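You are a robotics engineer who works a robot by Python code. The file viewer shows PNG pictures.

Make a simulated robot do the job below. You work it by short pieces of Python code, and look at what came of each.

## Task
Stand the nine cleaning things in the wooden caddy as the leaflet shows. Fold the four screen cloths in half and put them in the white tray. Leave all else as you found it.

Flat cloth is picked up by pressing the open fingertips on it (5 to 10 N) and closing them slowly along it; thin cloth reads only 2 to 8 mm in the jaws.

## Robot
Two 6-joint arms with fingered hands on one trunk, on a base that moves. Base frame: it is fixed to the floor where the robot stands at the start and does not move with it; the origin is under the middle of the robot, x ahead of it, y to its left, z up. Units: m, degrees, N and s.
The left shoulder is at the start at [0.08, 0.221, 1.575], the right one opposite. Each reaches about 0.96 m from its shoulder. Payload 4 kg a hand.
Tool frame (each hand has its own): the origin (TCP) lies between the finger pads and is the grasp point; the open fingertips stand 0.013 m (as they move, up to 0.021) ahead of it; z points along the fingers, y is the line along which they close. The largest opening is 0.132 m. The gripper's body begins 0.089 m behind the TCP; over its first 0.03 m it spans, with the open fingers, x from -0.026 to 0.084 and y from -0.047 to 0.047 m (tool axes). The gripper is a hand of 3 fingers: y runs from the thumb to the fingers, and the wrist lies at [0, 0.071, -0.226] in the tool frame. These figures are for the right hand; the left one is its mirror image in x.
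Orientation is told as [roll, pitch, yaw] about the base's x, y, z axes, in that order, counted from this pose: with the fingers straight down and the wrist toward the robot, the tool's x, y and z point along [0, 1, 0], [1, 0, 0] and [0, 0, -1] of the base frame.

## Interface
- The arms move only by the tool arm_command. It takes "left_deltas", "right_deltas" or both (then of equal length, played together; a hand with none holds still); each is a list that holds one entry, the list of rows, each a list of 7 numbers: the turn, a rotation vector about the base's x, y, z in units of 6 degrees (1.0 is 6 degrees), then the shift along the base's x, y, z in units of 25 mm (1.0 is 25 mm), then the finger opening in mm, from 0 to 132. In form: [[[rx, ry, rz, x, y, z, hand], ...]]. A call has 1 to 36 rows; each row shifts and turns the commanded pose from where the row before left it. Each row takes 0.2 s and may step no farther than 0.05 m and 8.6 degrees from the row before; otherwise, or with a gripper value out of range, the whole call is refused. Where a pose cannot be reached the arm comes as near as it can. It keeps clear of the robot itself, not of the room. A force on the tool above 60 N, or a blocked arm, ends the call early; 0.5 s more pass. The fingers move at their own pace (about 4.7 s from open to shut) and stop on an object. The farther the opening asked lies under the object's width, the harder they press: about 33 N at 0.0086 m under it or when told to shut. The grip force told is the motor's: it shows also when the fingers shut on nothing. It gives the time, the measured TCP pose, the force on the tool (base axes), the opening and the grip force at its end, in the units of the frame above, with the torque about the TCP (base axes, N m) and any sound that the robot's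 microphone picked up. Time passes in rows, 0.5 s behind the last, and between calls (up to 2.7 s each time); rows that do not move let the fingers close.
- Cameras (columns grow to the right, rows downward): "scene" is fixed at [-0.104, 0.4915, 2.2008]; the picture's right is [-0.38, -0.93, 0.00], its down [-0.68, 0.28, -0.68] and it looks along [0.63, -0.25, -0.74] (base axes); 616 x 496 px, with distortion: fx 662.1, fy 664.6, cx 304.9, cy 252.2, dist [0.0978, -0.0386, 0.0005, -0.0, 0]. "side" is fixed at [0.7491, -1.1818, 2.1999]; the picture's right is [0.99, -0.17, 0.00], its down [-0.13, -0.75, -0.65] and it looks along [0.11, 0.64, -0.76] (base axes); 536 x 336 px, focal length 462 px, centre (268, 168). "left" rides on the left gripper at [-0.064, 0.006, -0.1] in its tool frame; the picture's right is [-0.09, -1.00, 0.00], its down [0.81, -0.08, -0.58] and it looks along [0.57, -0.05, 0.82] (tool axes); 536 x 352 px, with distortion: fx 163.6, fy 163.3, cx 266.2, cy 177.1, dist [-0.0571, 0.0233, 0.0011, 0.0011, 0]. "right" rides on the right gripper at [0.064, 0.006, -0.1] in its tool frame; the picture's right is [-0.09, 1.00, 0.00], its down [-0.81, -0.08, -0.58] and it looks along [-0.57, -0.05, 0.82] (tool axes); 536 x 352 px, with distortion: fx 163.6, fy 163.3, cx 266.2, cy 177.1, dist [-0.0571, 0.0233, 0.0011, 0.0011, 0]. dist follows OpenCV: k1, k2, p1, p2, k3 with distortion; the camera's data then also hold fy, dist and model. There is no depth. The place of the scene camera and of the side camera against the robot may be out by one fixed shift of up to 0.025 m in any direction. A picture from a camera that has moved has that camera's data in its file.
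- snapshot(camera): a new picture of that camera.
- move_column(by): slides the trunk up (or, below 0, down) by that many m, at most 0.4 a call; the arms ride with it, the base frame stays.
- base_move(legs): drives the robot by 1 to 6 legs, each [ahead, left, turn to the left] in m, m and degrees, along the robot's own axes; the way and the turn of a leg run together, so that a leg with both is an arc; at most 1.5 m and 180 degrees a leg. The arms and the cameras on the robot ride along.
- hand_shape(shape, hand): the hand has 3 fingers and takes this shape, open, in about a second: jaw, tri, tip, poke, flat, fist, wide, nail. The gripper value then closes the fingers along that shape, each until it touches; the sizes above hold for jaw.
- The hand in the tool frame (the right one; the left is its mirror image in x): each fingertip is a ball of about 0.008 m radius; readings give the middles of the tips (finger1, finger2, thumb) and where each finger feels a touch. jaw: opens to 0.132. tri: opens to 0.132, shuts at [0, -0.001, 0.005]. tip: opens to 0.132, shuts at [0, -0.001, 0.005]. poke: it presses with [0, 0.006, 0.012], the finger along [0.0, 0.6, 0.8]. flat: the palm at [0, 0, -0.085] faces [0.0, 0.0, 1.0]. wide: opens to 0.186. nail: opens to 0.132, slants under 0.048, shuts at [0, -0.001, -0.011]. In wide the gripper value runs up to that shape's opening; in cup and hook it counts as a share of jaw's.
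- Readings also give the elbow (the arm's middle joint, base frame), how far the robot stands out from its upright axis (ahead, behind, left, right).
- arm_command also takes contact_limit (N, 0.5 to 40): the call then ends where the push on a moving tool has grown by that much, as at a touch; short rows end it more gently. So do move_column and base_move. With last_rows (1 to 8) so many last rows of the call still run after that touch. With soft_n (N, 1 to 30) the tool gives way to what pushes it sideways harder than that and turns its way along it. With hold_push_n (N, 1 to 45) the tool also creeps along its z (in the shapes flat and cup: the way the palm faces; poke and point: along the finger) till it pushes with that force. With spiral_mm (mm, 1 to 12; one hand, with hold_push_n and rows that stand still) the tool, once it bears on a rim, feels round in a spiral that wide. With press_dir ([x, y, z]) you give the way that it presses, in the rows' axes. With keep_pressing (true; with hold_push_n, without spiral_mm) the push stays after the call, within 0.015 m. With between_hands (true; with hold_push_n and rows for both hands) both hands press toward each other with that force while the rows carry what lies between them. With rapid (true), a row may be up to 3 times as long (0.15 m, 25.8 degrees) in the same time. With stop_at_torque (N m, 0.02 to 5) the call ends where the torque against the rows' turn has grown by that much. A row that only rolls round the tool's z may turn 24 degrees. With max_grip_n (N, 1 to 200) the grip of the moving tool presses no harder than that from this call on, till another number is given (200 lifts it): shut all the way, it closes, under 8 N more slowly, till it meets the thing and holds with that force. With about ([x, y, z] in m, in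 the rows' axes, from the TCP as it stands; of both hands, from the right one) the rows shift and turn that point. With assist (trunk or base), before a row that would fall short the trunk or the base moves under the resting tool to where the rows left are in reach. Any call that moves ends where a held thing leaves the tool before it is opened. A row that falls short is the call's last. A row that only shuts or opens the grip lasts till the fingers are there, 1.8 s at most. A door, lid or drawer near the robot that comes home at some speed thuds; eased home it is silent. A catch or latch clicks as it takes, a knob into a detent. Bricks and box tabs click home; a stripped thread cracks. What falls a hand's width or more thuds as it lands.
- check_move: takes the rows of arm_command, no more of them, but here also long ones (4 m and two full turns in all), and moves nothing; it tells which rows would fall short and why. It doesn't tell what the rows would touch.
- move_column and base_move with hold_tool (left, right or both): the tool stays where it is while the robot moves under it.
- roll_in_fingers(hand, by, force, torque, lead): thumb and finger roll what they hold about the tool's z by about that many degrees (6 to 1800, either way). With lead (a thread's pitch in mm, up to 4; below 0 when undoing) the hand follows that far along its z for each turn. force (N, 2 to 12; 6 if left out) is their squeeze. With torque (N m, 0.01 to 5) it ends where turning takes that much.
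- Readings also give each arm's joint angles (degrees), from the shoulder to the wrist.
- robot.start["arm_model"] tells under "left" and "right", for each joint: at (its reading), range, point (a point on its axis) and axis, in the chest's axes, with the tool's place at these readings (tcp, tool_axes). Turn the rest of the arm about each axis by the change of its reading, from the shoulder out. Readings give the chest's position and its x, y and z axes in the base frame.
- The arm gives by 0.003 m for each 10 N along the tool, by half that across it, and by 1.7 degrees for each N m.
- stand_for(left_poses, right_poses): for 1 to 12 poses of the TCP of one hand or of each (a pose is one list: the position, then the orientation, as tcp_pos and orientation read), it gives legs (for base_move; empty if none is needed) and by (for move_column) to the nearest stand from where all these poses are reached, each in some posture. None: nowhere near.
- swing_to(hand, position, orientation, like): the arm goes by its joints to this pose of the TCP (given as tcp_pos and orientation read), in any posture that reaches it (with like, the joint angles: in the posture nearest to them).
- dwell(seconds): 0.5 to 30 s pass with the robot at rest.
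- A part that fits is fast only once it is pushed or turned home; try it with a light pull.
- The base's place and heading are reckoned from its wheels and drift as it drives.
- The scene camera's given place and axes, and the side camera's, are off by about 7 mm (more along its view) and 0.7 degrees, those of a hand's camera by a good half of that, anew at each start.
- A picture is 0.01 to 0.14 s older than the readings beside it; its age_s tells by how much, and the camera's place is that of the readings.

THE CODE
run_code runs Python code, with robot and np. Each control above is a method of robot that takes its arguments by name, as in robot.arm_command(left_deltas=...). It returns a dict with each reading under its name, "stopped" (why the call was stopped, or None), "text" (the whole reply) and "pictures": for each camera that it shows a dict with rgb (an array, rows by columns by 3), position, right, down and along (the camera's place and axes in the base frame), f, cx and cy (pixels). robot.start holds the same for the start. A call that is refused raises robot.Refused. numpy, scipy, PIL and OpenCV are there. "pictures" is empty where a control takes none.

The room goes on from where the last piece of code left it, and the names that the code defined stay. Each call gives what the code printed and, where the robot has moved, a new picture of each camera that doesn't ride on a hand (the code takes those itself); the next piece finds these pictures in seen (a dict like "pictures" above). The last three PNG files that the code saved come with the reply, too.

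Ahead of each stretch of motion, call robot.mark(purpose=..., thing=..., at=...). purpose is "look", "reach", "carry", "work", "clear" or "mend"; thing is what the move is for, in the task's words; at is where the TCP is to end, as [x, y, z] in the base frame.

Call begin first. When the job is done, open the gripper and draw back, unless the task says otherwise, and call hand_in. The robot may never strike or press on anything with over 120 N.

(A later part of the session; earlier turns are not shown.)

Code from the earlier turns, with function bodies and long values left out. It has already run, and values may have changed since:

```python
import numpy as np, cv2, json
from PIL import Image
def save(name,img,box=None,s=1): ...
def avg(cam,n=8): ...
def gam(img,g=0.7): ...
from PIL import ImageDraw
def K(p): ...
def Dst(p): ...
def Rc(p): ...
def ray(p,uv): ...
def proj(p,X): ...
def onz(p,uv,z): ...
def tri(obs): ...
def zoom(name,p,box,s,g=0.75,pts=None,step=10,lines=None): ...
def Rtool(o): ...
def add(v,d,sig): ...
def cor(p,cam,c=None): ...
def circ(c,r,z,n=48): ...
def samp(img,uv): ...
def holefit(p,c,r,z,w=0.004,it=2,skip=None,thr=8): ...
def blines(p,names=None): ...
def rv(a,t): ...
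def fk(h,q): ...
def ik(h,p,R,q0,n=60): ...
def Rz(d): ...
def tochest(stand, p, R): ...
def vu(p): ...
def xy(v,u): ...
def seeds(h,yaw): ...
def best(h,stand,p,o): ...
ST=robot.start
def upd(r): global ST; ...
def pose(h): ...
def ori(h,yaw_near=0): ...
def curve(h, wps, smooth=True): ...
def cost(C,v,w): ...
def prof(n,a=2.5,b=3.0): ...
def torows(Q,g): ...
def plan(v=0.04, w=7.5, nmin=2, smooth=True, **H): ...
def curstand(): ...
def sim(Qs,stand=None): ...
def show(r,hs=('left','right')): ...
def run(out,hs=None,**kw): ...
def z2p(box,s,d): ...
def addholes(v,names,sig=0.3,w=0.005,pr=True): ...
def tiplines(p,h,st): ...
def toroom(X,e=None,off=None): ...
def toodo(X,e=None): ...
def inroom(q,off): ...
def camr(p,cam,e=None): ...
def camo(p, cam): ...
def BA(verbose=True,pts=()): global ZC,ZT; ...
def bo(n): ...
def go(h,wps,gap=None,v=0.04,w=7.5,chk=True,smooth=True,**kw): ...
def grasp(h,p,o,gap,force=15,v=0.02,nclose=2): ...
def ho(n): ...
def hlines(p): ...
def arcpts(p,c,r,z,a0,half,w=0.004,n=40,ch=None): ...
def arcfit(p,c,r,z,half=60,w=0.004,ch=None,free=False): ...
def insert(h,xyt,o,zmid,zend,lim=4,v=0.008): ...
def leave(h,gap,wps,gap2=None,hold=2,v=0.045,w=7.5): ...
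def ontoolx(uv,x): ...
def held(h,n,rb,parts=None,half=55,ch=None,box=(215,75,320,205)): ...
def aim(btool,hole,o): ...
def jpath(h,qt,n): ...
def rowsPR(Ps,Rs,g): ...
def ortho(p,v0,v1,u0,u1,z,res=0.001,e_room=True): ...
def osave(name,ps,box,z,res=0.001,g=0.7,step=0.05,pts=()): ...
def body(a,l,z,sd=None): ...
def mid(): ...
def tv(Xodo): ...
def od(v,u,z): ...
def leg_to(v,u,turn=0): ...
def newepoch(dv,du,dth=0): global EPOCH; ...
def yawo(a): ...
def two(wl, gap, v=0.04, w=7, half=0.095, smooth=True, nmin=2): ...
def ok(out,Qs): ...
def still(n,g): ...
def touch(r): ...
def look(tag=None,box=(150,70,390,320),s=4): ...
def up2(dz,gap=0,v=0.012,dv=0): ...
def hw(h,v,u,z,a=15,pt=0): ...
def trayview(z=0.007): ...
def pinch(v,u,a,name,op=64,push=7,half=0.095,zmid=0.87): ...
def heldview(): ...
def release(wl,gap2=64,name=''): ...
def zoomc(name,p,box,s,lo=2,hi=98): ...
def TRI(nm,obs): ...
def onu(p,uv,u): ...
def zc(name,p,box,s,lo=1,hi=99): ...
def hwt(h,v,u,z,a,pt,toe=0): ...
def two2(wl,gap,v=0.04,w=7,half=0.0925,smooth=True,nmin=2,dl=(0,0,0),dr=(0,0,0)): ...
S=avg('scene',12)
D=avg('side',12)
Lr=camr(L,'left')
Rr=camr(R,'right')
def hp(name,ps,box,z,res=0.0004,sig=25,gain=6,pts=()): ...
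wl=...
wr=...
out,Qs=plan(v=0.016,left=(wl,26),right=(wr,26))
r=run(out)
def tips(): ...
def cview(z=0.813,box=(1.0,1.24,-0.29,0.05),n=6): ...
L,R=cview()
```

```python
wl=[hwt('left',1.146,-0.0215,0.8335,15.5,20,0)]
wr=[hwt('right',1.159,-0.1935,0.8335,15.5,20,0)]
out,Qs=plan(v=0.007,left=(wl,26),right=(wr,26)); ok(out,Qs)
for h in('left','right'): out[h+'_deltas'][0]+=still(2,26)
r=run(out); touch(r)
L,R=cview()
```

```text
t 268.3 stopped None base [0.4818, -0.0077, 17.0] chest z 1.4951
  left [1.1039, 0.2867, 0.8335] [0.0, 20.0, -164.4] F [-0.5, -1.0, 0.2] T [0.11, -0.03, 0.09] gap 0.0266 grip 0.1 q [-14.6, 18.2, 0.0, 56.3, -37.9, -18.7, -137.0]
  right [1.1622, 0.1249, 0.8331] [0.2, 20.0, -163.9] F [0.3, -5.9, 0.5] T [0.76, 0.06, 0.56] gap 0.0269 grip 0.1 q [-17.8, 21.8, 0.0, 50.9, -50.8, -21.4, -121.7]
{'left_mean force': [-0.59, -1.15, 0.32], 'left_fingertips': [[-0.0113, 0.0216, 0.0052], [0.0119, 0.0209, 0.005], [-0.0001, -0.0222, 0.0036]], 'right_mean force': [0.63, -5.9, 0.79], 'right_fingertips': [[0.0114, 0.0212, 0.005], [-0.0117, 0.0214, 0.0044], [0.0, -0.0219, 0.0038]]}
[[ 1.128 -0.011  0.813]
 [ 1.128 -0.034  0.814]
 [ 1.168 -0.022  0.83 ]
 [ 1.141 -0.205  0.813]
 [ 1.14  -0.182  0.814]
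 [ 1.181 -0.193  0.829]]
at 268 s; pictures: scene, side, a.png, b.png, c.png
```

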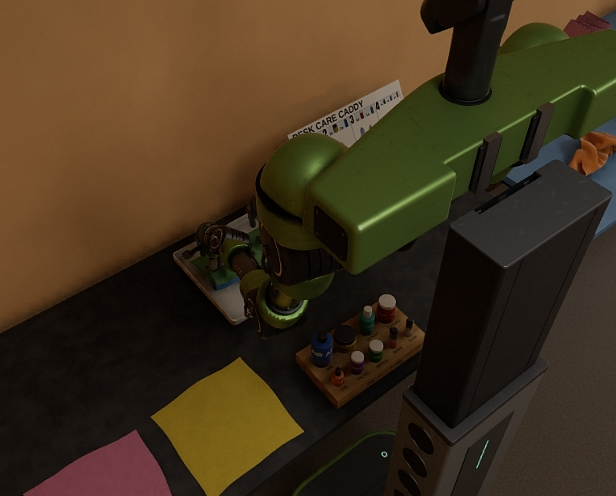

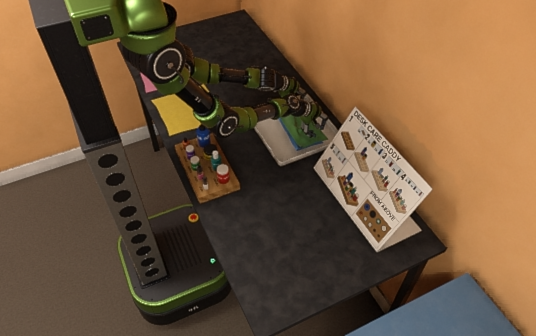

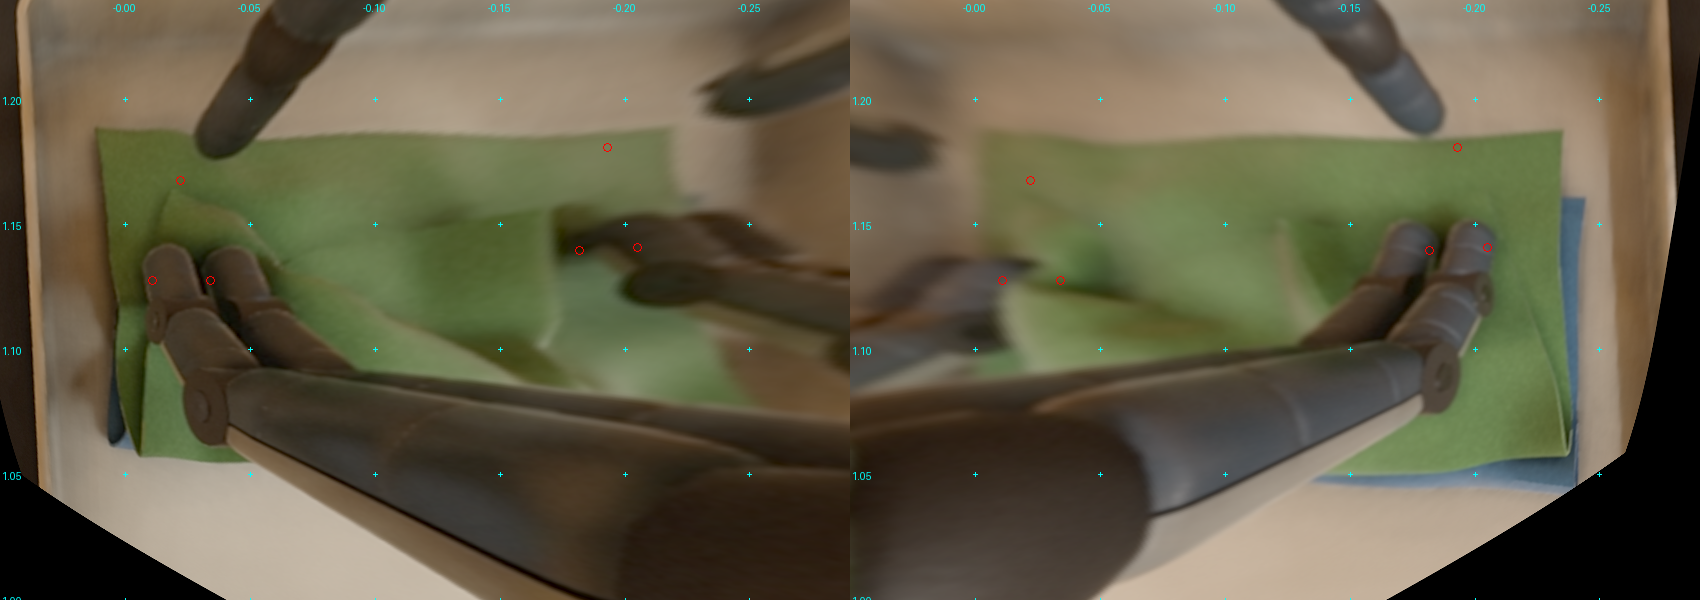

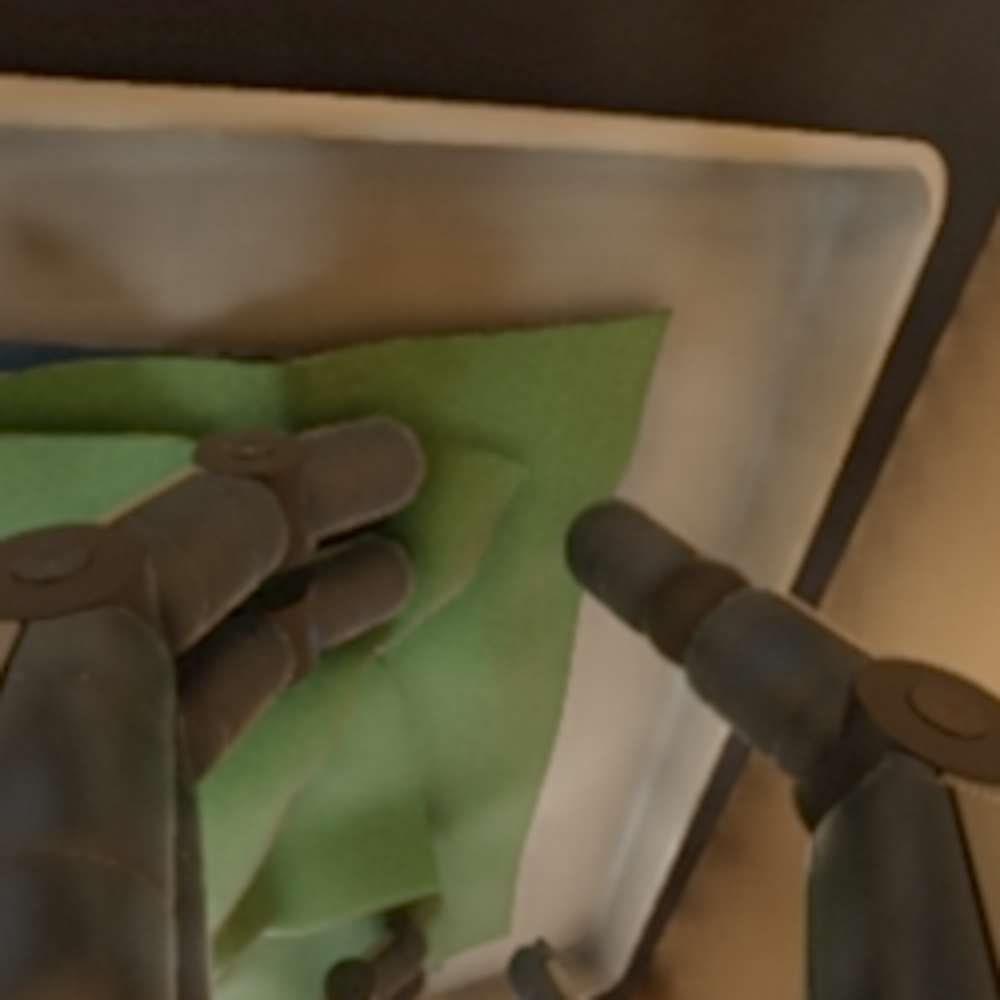

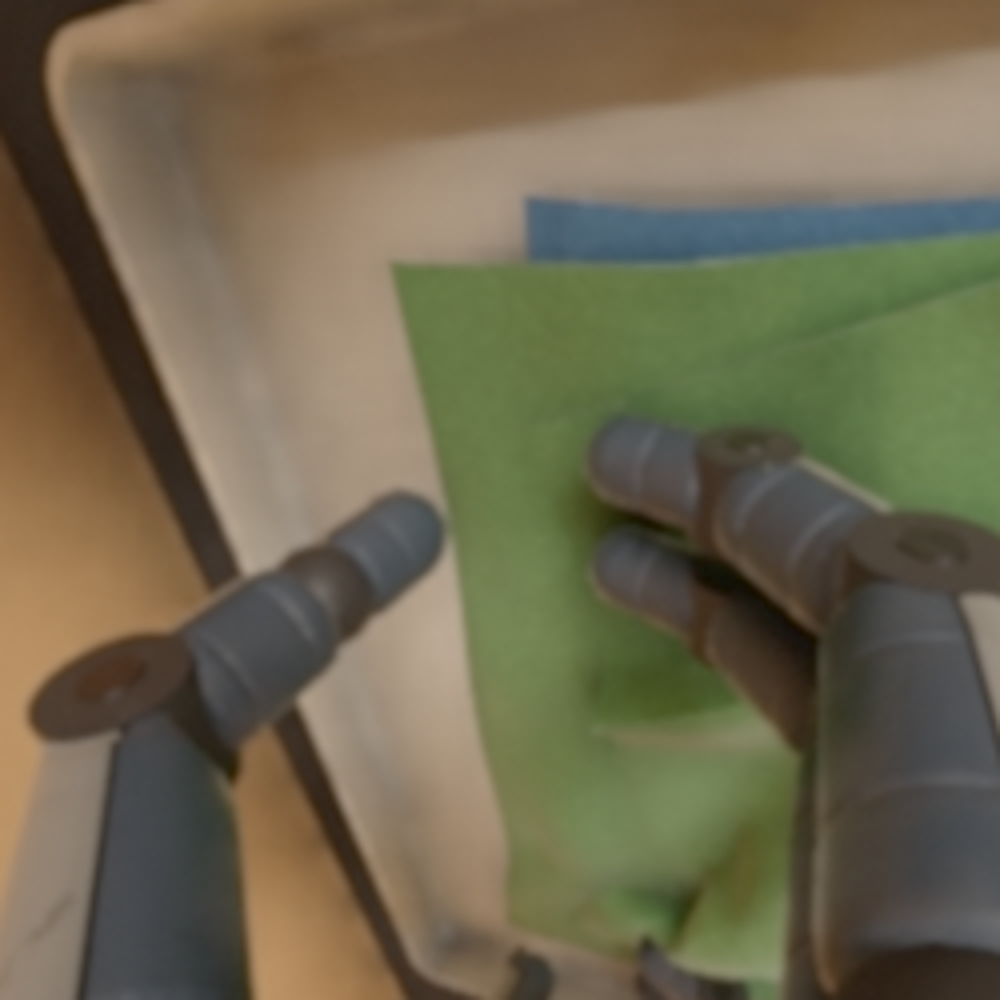

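```python
def drow(dv,du,dz,g):
    d=od(1.1+dv,du,dz)-od(1.1,0,0); return [0,0,0,*map(float,d/.025),float(g)]
rl=[drow(0,-0.002,0,26)]*2+still(3,26)+[drow(0.003,0.0022,0,26)]*5+still(1,26)
rr=still(5,26)+[drow(0.0024,-0.0026,0,26)]*5+still(1,26)
r=run({'left_deltas':[rl],'right_deltas':[rr]},hold_push_n=2); touch(r); print(r['text'][-600:])
L,R=cview()
```

```text
t 270.9 stopped None base [0.4818, -0.0077, 17.0] chest z 1.4951
  left [1.1184, 0.2975, 0.8294] [0.1, 20.0, -164.4] F [-0.6, -1.7, 0.3] T [0.17, -0.07, 0.12] gap 0.0266 grip 0.0 q [-13.4, 21.7, 0.0, 50.2, -40.5, -16.0, -134.6]
  right [1.1776, 0.1154, 0.8332] [0.2, 20.0, -163.9] F [0.6, -5.8, 1.0] T [0.75, 0.17, 0.56] gap 0.0269 grip 0.0 q [-15.9, 23.4, 0.0, 48.2, -50.3, -19.4, -122.9]
{'left_fingertips': [[-0.0113, 0.0216, 0.0052], [0.0119, 0.0209, 0.005], [-0.0001, -0.0222, 0.0036]], 'right_fingertips': [[0.0114, 0.0212, 0.005], [-0.0117, 0.0214, 0.0044], [0.0, -0.0219, 0.0038]]}
rce: 0.0
right_shape: jaw
right_fingertips: [[0.0114, 0.0212, 0.005], [-0.0117, 0.0214, 0.0044], [0.0, -0.0219, 0.0038]]
right_joint angles: [-15.9, 23.4, 0.0, 48.2, -50.3, -19.4, -122.9]
right_elbow: [0.774, -0.095, 1.166]
left joints allow a turn about the tool's z of: [0.0, -70.0]
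right joints allow a turn about the tool's z of: [60.0, 0.0]
trunk travel left (down, up): [-0.748, 0.092]
robot x, y, heading: [0.4818, -0.0077, 17.0]
stands out: [0.75, 0.29, 0.31, 0.31]
chest position: [0.4828, -0.0058, 1.4951]
chest axes: [[0.9561, 0.293, -0.0029], [-0.293, 0.9561, 0.0], [0.0027, 0.0009, 1.0]]
[[ 1.144 -0.004  0.809]
 [ 1.145 -0.027  0.81 ]
 [ 1.185 -0.015  0.826]
 [ 1.153 -0.218  0.813]
 [ 1.153 -0.195  0.814]
 [ 1.193 -0.206  0.829]]
at 271 s; pictures: scene, side, a.png, b.png, c.png
```

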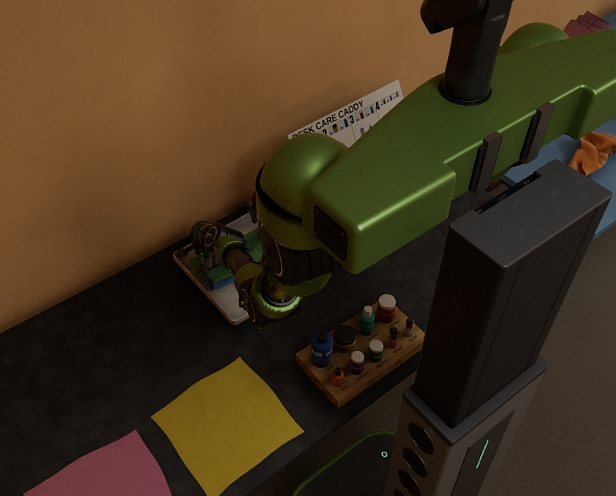

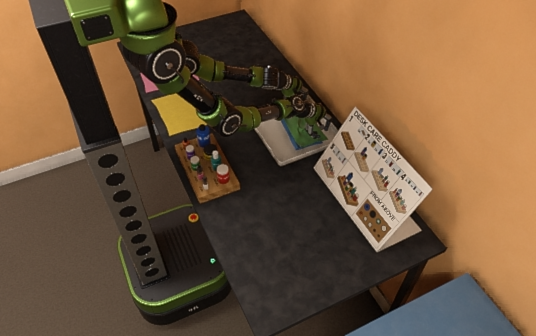

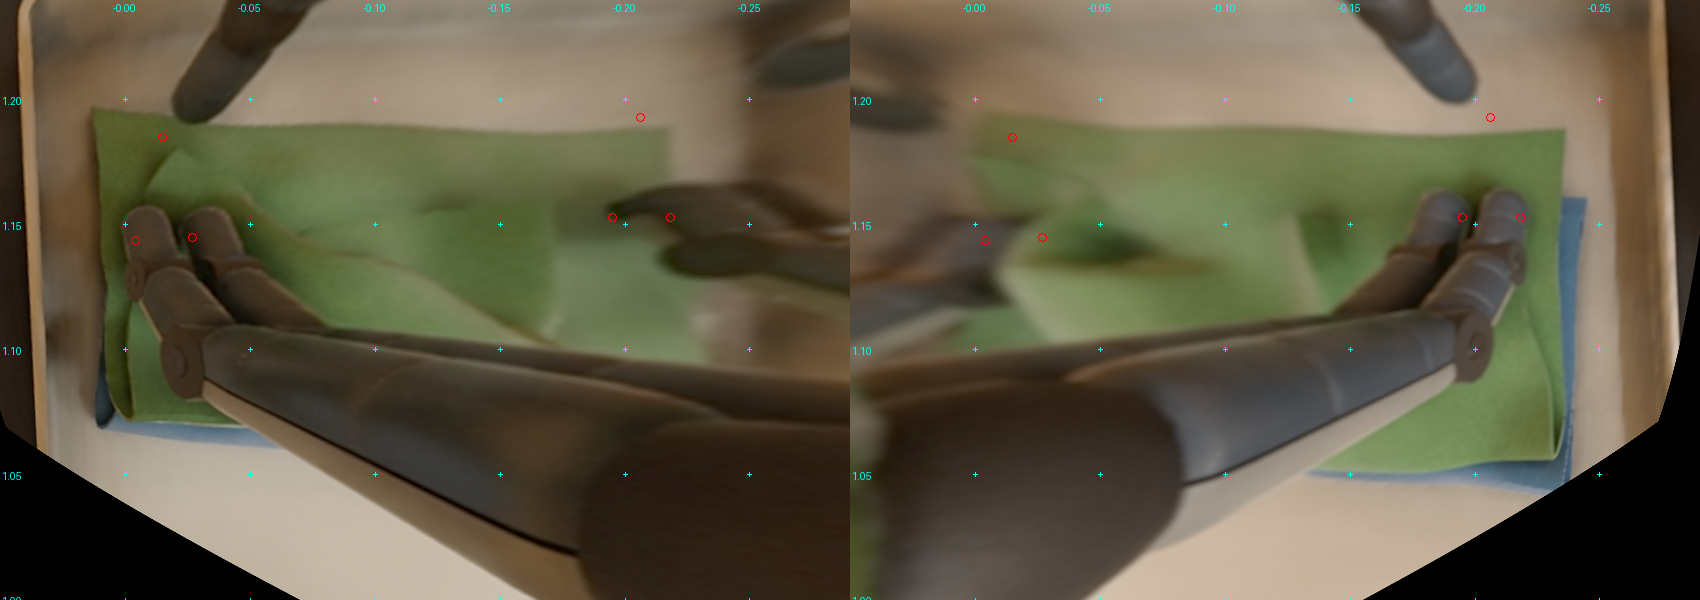

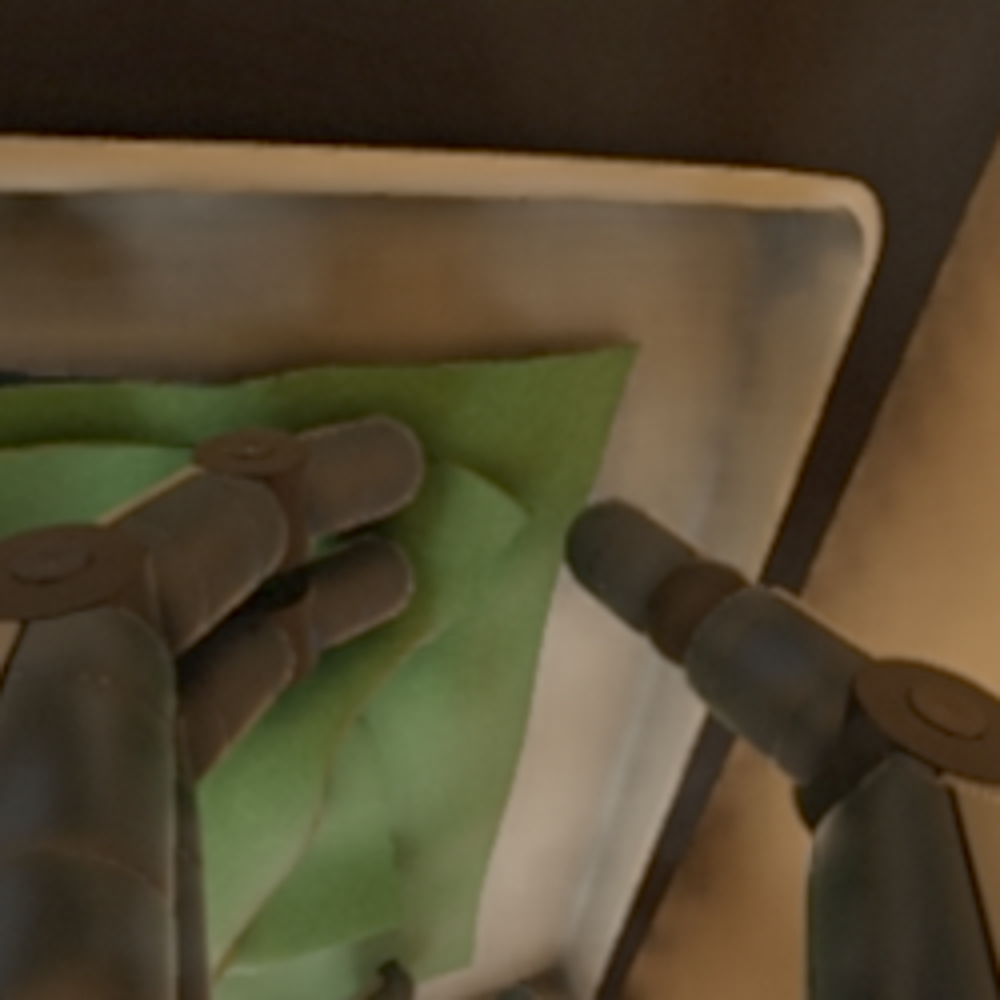

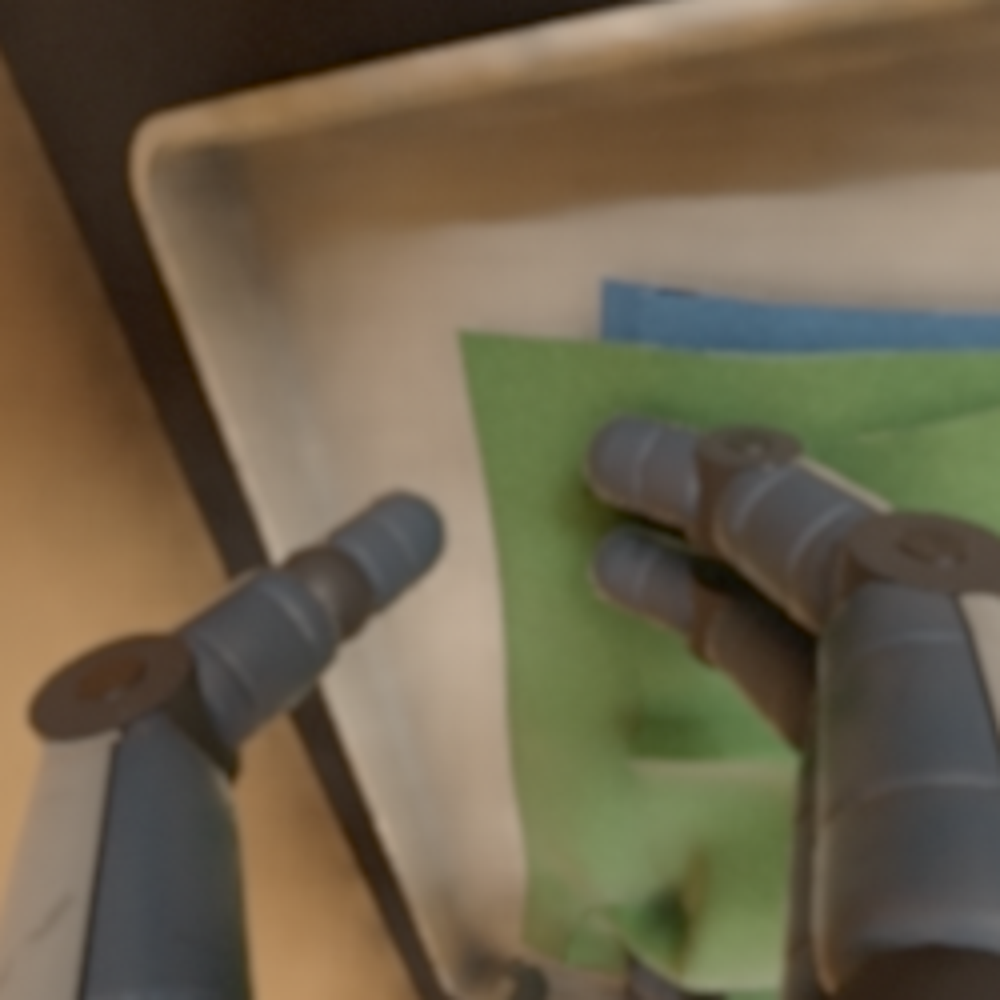

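```python
wl=[hwt('left',1.161,-0.019,0.842,15.5,20,0),hwt('left',1.158,-0.027,0.846,15.5,20,0)]
wr=[hwt('right',1.168,-0.200,0.838,15.5,20,0),hwt('right',1.163,-0.186,0.838,15.5,20,0)]
out,Qs=plan(v=0.008,left=(wl,26),right=(wr,26)); ok(out,Qs)
r=run(out); touch(r)
L,R=cview(n=12); Lr=camr(L,'left'); Rr=camr(R,'right')
def hp(name,ps,box,z,res=0.0004,sig=25,gain=6,pts=()):
    v0,v1,u0,u1=box; ims=[]
    for p in ps:
        o=ortho(p,*box,z,res).astype(np.float32); g=np.log(o.sum(2)+10); gs=cv2.GaussianBlur(g,(0,0),1.5); lo=cv2.GaussianBlur(g,(0,0),sig)
        k=np.exp(np.clip(gain*(gs-lo),-.7,.7)); im=gam(np.clip(o*k[...,None],0,255),.6); im=Image.fromarray(im); d=ImageDraw.Draw(im)
        for v in np.arange(np.ceil(v0/.02)*.02,v1,.02):
            d.text((2,(v1-v)/res-5),'%.2f'%v,fill='cyan')
            for u in np.arange(np.ceil(u0/.02)*.02,u1,.02):
                x,y=(u1-u)/res,(v1-v)/res; d.line([(x-1,y),(x+1,y)],fill='red'); d.line([(x,y-1),(x,y+1)],fill='red')
        for u in np.arange(np.ceil(u0/.04)*.04,u1,.04): d.text(((u1-u)/res-12,2),'%.2f'%u,fill='cyan')
        for v,u in pts: x,y=(u1-u)/res,(v1-v)/res; d.ellipse([x-4,y-4,x+4,y+4],outline='red')
        ims.append(np.array(im))
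    Image.fromarray(np.vstack(ims)).save(name)
hp('a.png',[Lr,Rr],(1.03,1.21,-0.27,0.04),0.812,res=0.0003,gain=5,sig=12,pts=tips()[:,:2])
```

```text
t 272.8 stopped None base [0.4818, -0.0077, 17.0] chest z 1.4951
  left [1.1162, 0.2854, 0.8459] [0.1, 19.9, -163.9] F [0.1, -0.8, -1.1] T [0.13, -0.07, 0.07] gap 0.0269 grip 0.0 q [-15.0, 19.8, 0.0, 56.2, -36.8, -20.4, -137.8]
  right [1.1637, 0.1329, 0.8381] [0.3, 20.0, -163.9] F [1.1, -6.9, 0.2] T [0.93, 0.15, 0.64] gap 0.0269 grip 0.1 q [-18.5, 22.6, 0.0, 50.5, -50.7, -22.2, -121.6]
{'left_fingertips': [[-0.0113, 0.0216, 0.0052], [0.0119, 0.0209, 0.005], [-0.0001, -0.0222, 0.0036]], 'right_fingertips': [[0.0114, 0.0212, 0.005], [-0.0117, 0.0214, 0.0044], [0.0, -0.0219, 0.0038]]}
[[ 1.139 -0.015  0.826]
 [ 1.14  -0.039  0.826]
 [ 1.18  -0.026  0.842]
 [ 1.145 -0.198  0.818]
 [ 1.144 -0.175  0.819]
 [ 1.185 -0.186  0.834]]
at 273 s; pictures: scene, side, b.png, c.png, a.png
```

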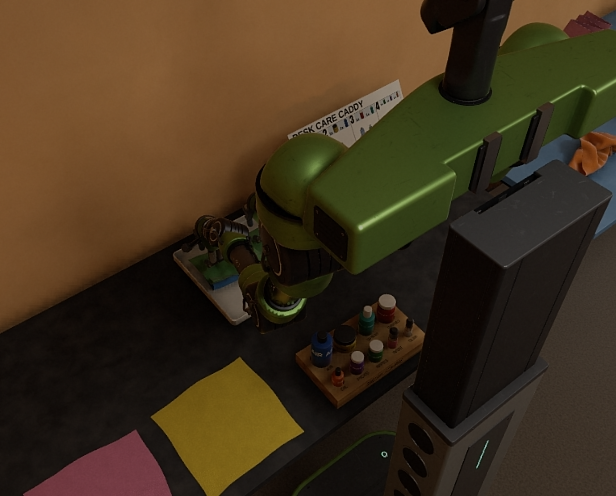

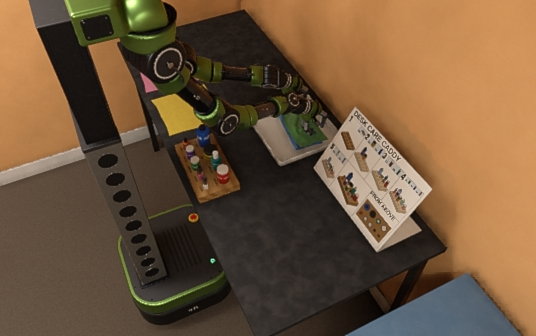

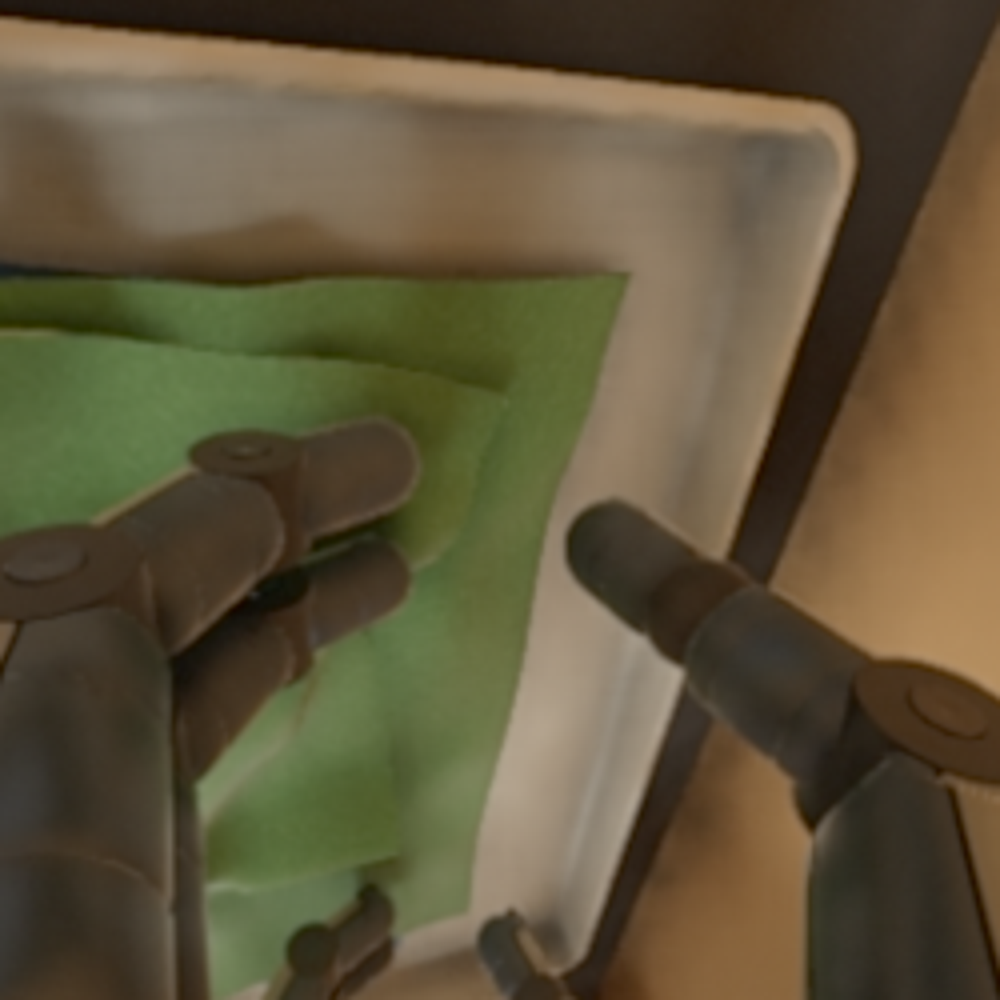

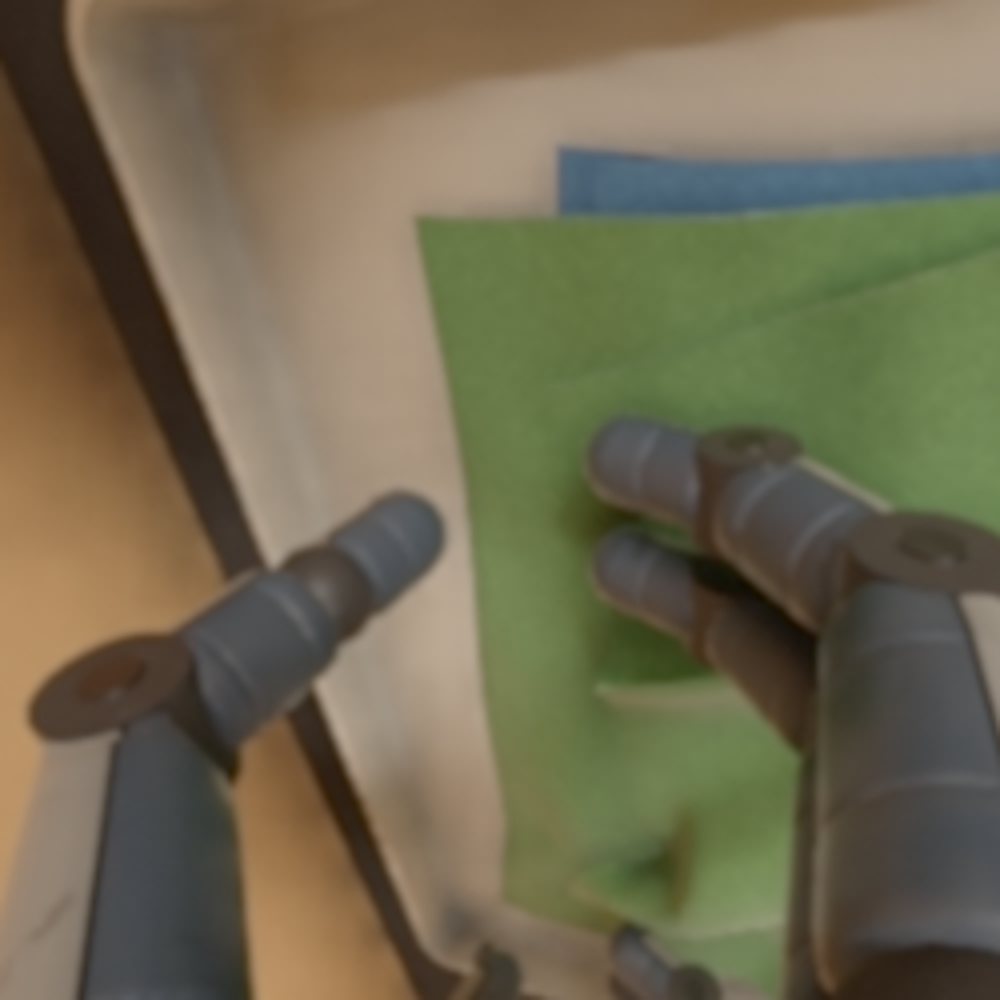

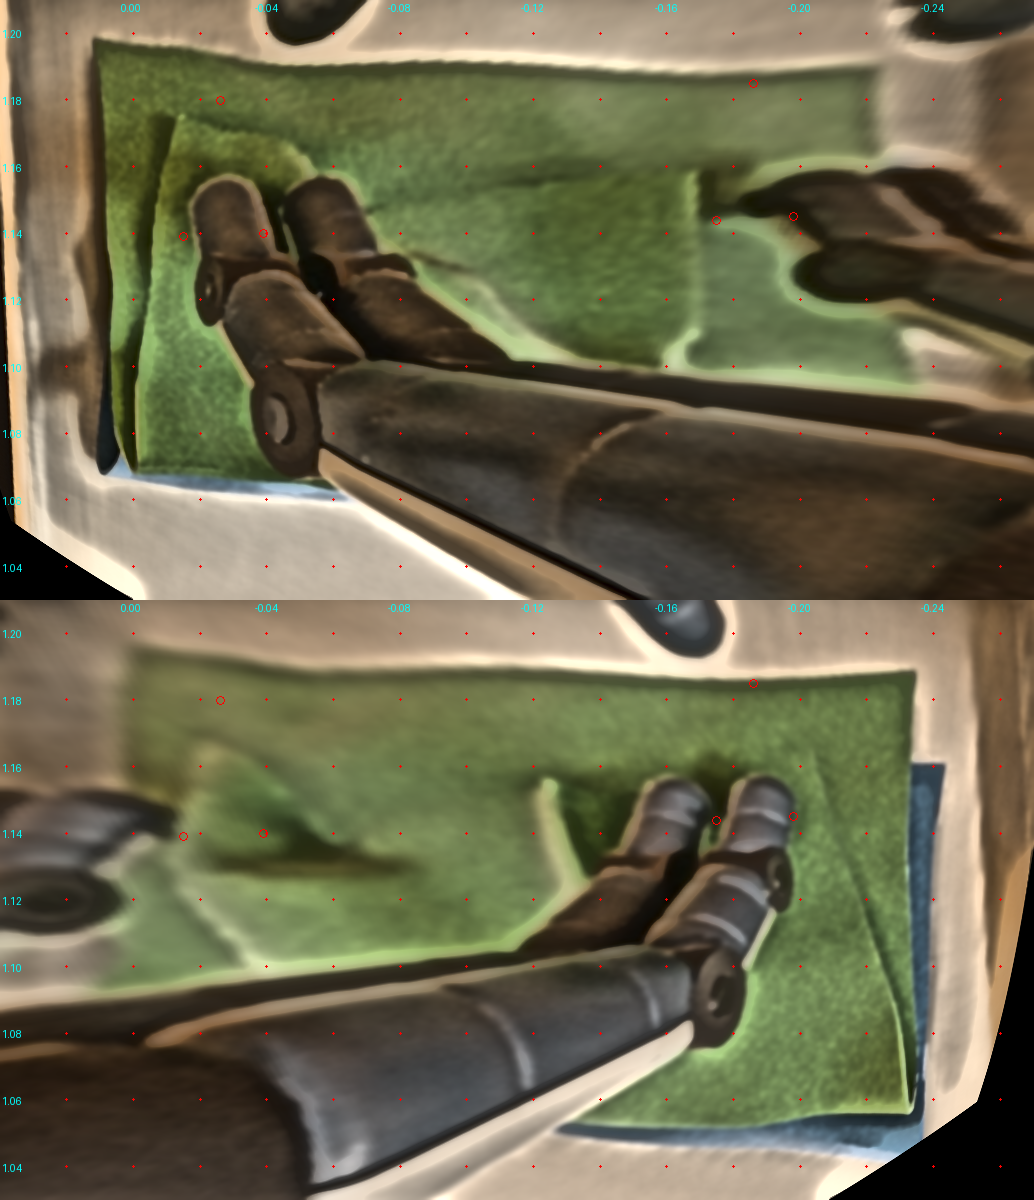

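```python
wl=[hwt('left',1.164,-0.0275,0.8320,15.5,20,0),hwt('left',1.1665,-0.0245,0.8296,15.5,20,0),hwt('left',1.176,-0.014,0.8296,15.5,20,0)]
wr=[hwt('right',1.165,-0.185,0.8320,15.5,20,0),hwt('right',1.1665,-0.187,0.8293,15.5,20,0),hwt('right',1.176,-0.202,0.8286,15.5,20,0)]
o1,Q1=plan(v=0.006,left=(wl[:2],26),right=(wr[:2],26))
n=6
for h,w in(('left',wl),('right',wr)):
    d=(w[2][0]-w[1][0])/n/.025; o1[h+'_deltas'][0]+=[[0,0,0,*map(float,d),26.]]*n+still(2,26)
r=run(o1); touch(r)
L,R=cview(n=12); Lr=camr(L,'left'); Rr=camr(R,'right')
hp('a.png',[Lr,Rr],(1.03,1.21,-0.27,0.04),0.812,res=0.0003,gain=5,sig=12,pts=tips()[:,:2])
```

```text
t 275.8 stopped None base [0.4818, -0.0077, 17.0] chest z 1.4951
  left [1.1313, 0.3017, 0.8295] [0.1, 20.0, -163.9] F [-0.3, -1.8, -0.3] T [0.19, -0.1, 0.13] gap 0.0271 grip 0.0 q [-13.2, 25.0, 0.0, 45.1, -45.5, -14.9, -129.2]
  right [1.1808, 0.121, 0.8286] [-0.2, 20.2, -164.1] F [0.3, -5.7, 1.7] T [0.79, 0.18, 0.57] gap 0.0259 grip 0.1 q [-16.1, 25.2, 0.0, 44.4, -55.6, -18.0, -116.9]
{'left_mean force': [-0.64, -1.67, 0.05], 'left_fingertips': [[-0.0113, 0.0216, 0.0052], [0.0119, 0.0209, 0.005], [-0.0001, -0.0222, 0.0036]], 'right_mean force': [-0.1, -5.57, 1.48], 'right_fingertips': [[0.0114, 0.0212, 0.005], [-0.0117, 0.0214, 0.0044], [0.0, -0.0219, 0.0038]]}
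[[ 1.158 -0.004  0.809]
 [ 1.159 -0.027  0.81 ]
 [ 1.199 -0.014  0.826]
 [ 1.158 -0.214  0.809]
 [ 1.157 -0.19   0.809]
 [ 1.198 -0.202  0.825]]
at 276 s; pictures: scene, side, b.png, c.png, a.png
```

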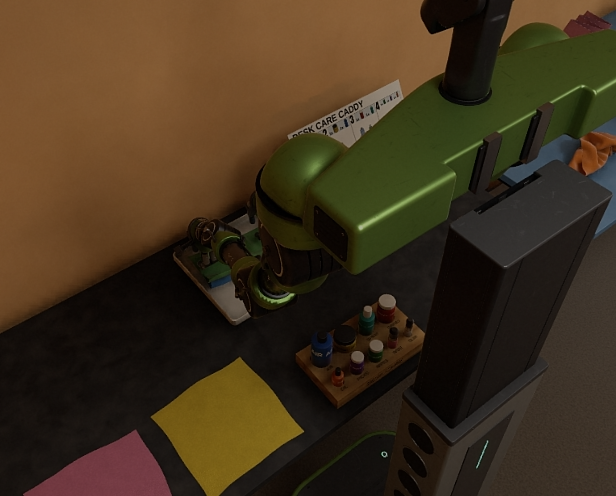

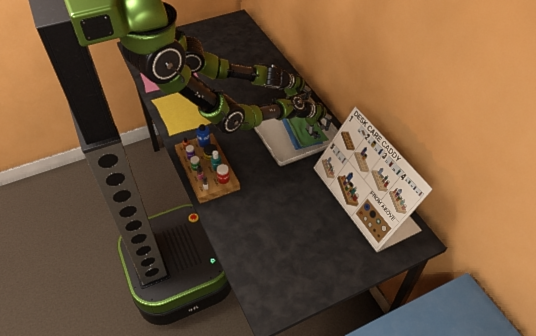

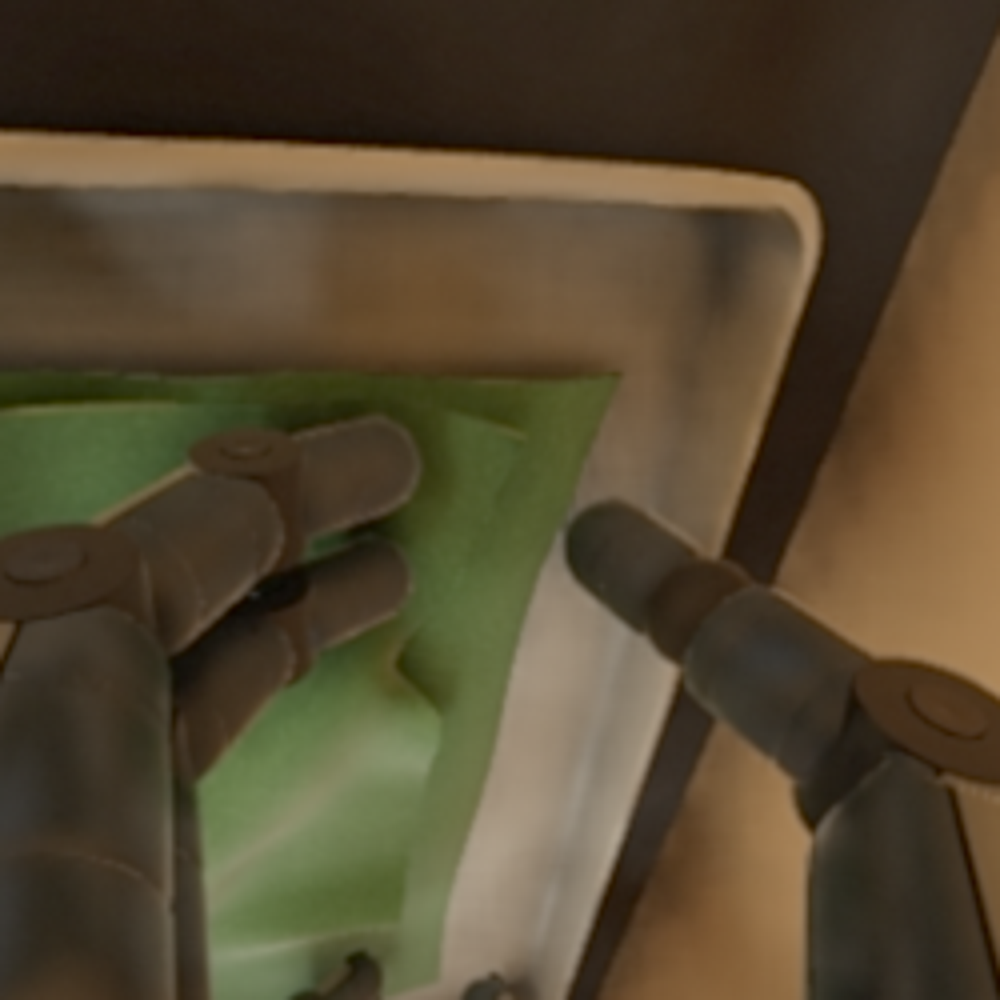

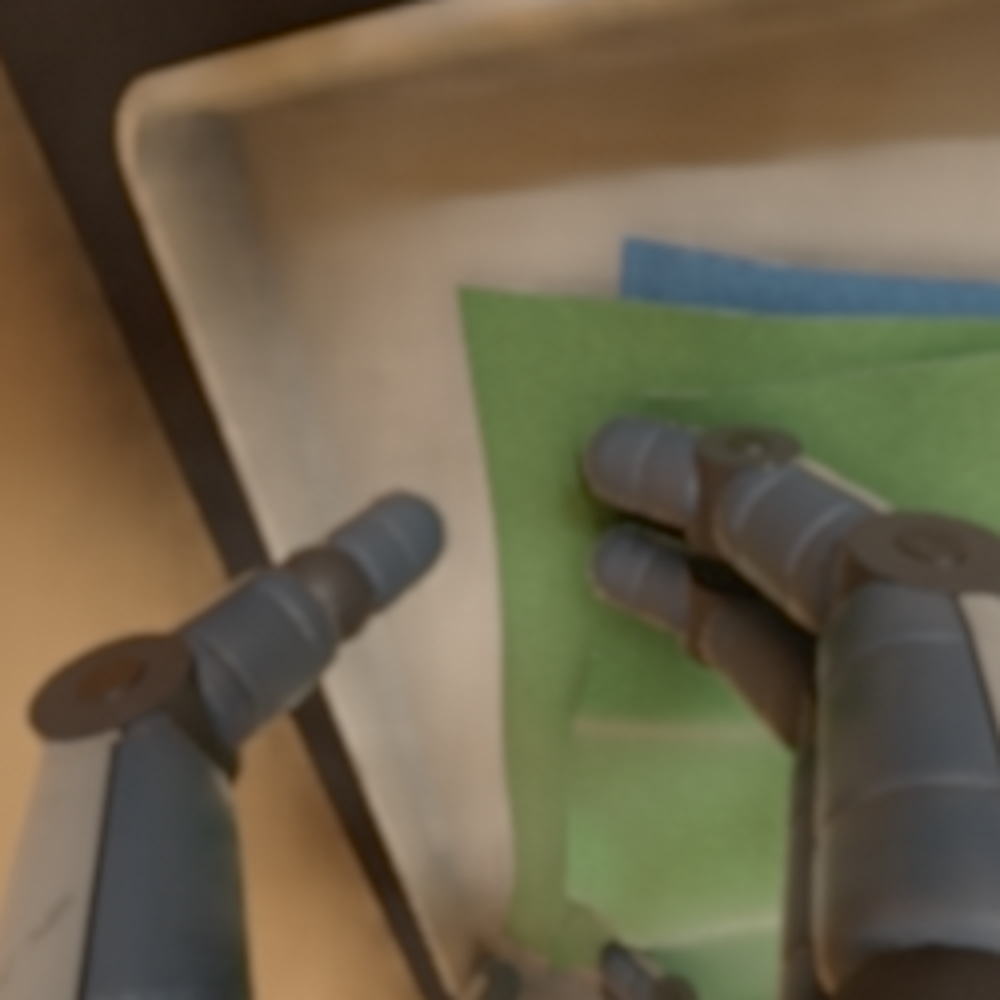

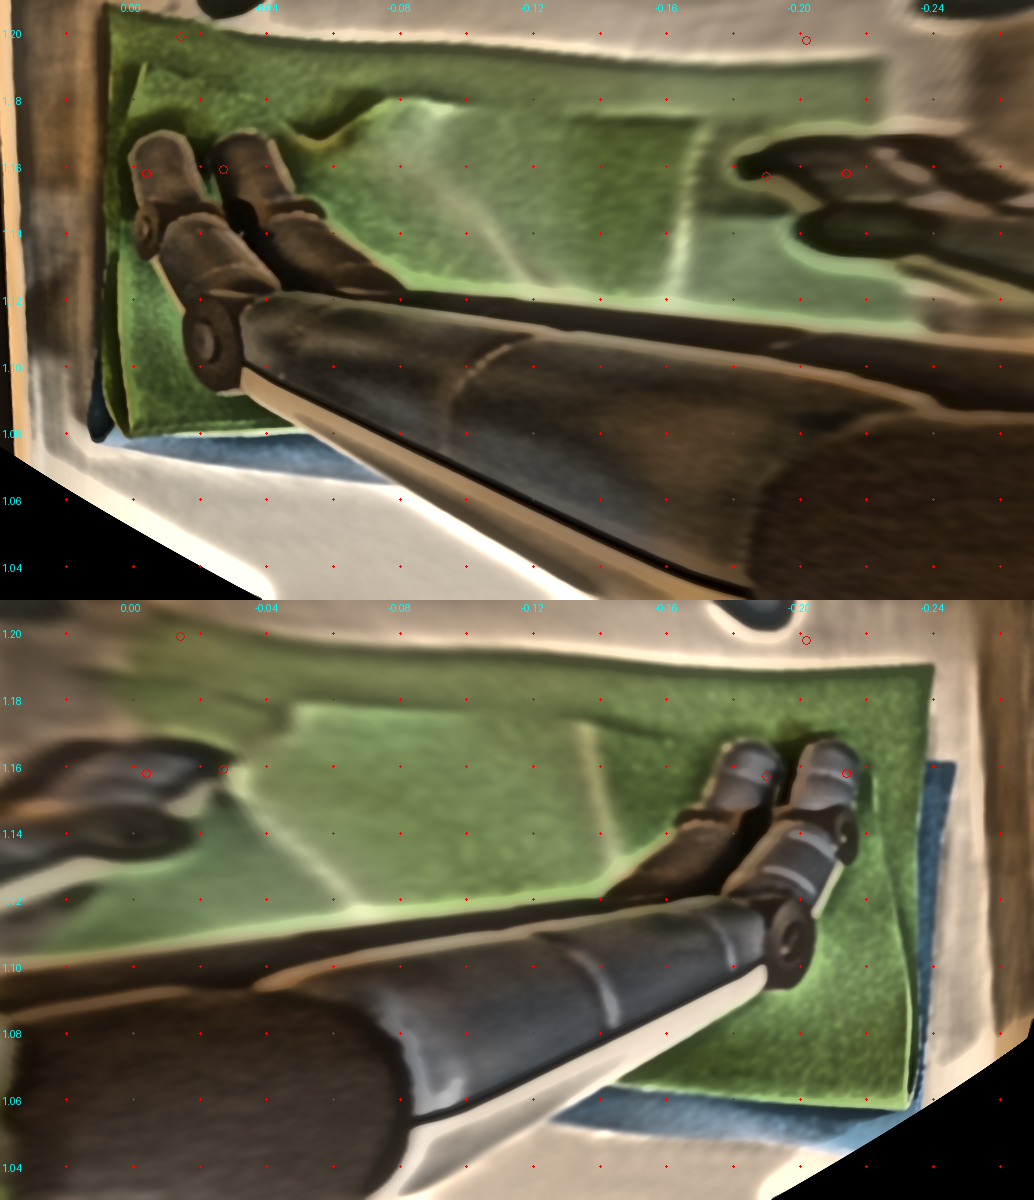

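```python
n=5
rl=[drow(0,0.003/n,0,26)]*n+still(1,26)
rr=[drow(0.008/n,-0.014/n,-0.001/n,26)]*n+still(1,26)
r=run({'left_deltas':[rl],'right_deltas':[rr]}); touch(r)
L,R=cview(n=12); Lr=camr(L,'left'); Rr=camr(R,'right')
hp('a.png',[Lr,Rr],(1.03,1.22,-0.27,0.04),0.812,res=0.0003,gain=5,sig=12,pts=tips()[:,:2])
```

```text
t 277.8 stopped None base [0.4818, -0.0077, 17.0] chest z 1.4951
  left [1.1305, 0.3046, 0.8293] [0.1, 19.9, -163.9] F [-0.6, -1.2, 0.0] T [0.11, -0.1, 0.09] gap 0.0264 grip 0.0 q [-12.8, 24.8, 0.0, 45.3, -44.5, -14.7, -130.3]
  right [1.1925, 0.1101, 0.8274] [-0.2, 20.2, -164.1] F [-0.2, -5.0, 2.0] T [0.71, 0.06, 0.51] gap 0.0264 grip 0.0 q [-14.4, 26.4, 0.0, 42.2, -55.9, -16.1, -117.3]
{'left_fingertips': [[-0.0118, 0.0215, 0.0067], [0.0119, 0.0209, 0.005], [-0.0001, -0.0222, 0.0036]], 'right_fingertips': [[0.0114, 0.0212, 0.005], [-0.0117, 0.0214, 0.0044], [0.0, -0.0219, 0.0038]]}
[[ 1.158 -0.     0.808]
 [ 1.159 -0.024  0.81 ]
 [ 1.199 -0.011  0.825]
 [ 1.166 -0.227  0.807]
 [ 1.166 -0.204  0.808]
 [ 1.206 -0.215  0.823]]
at 278 s; pictures: scene, side, b.png, c.png, a.png
```

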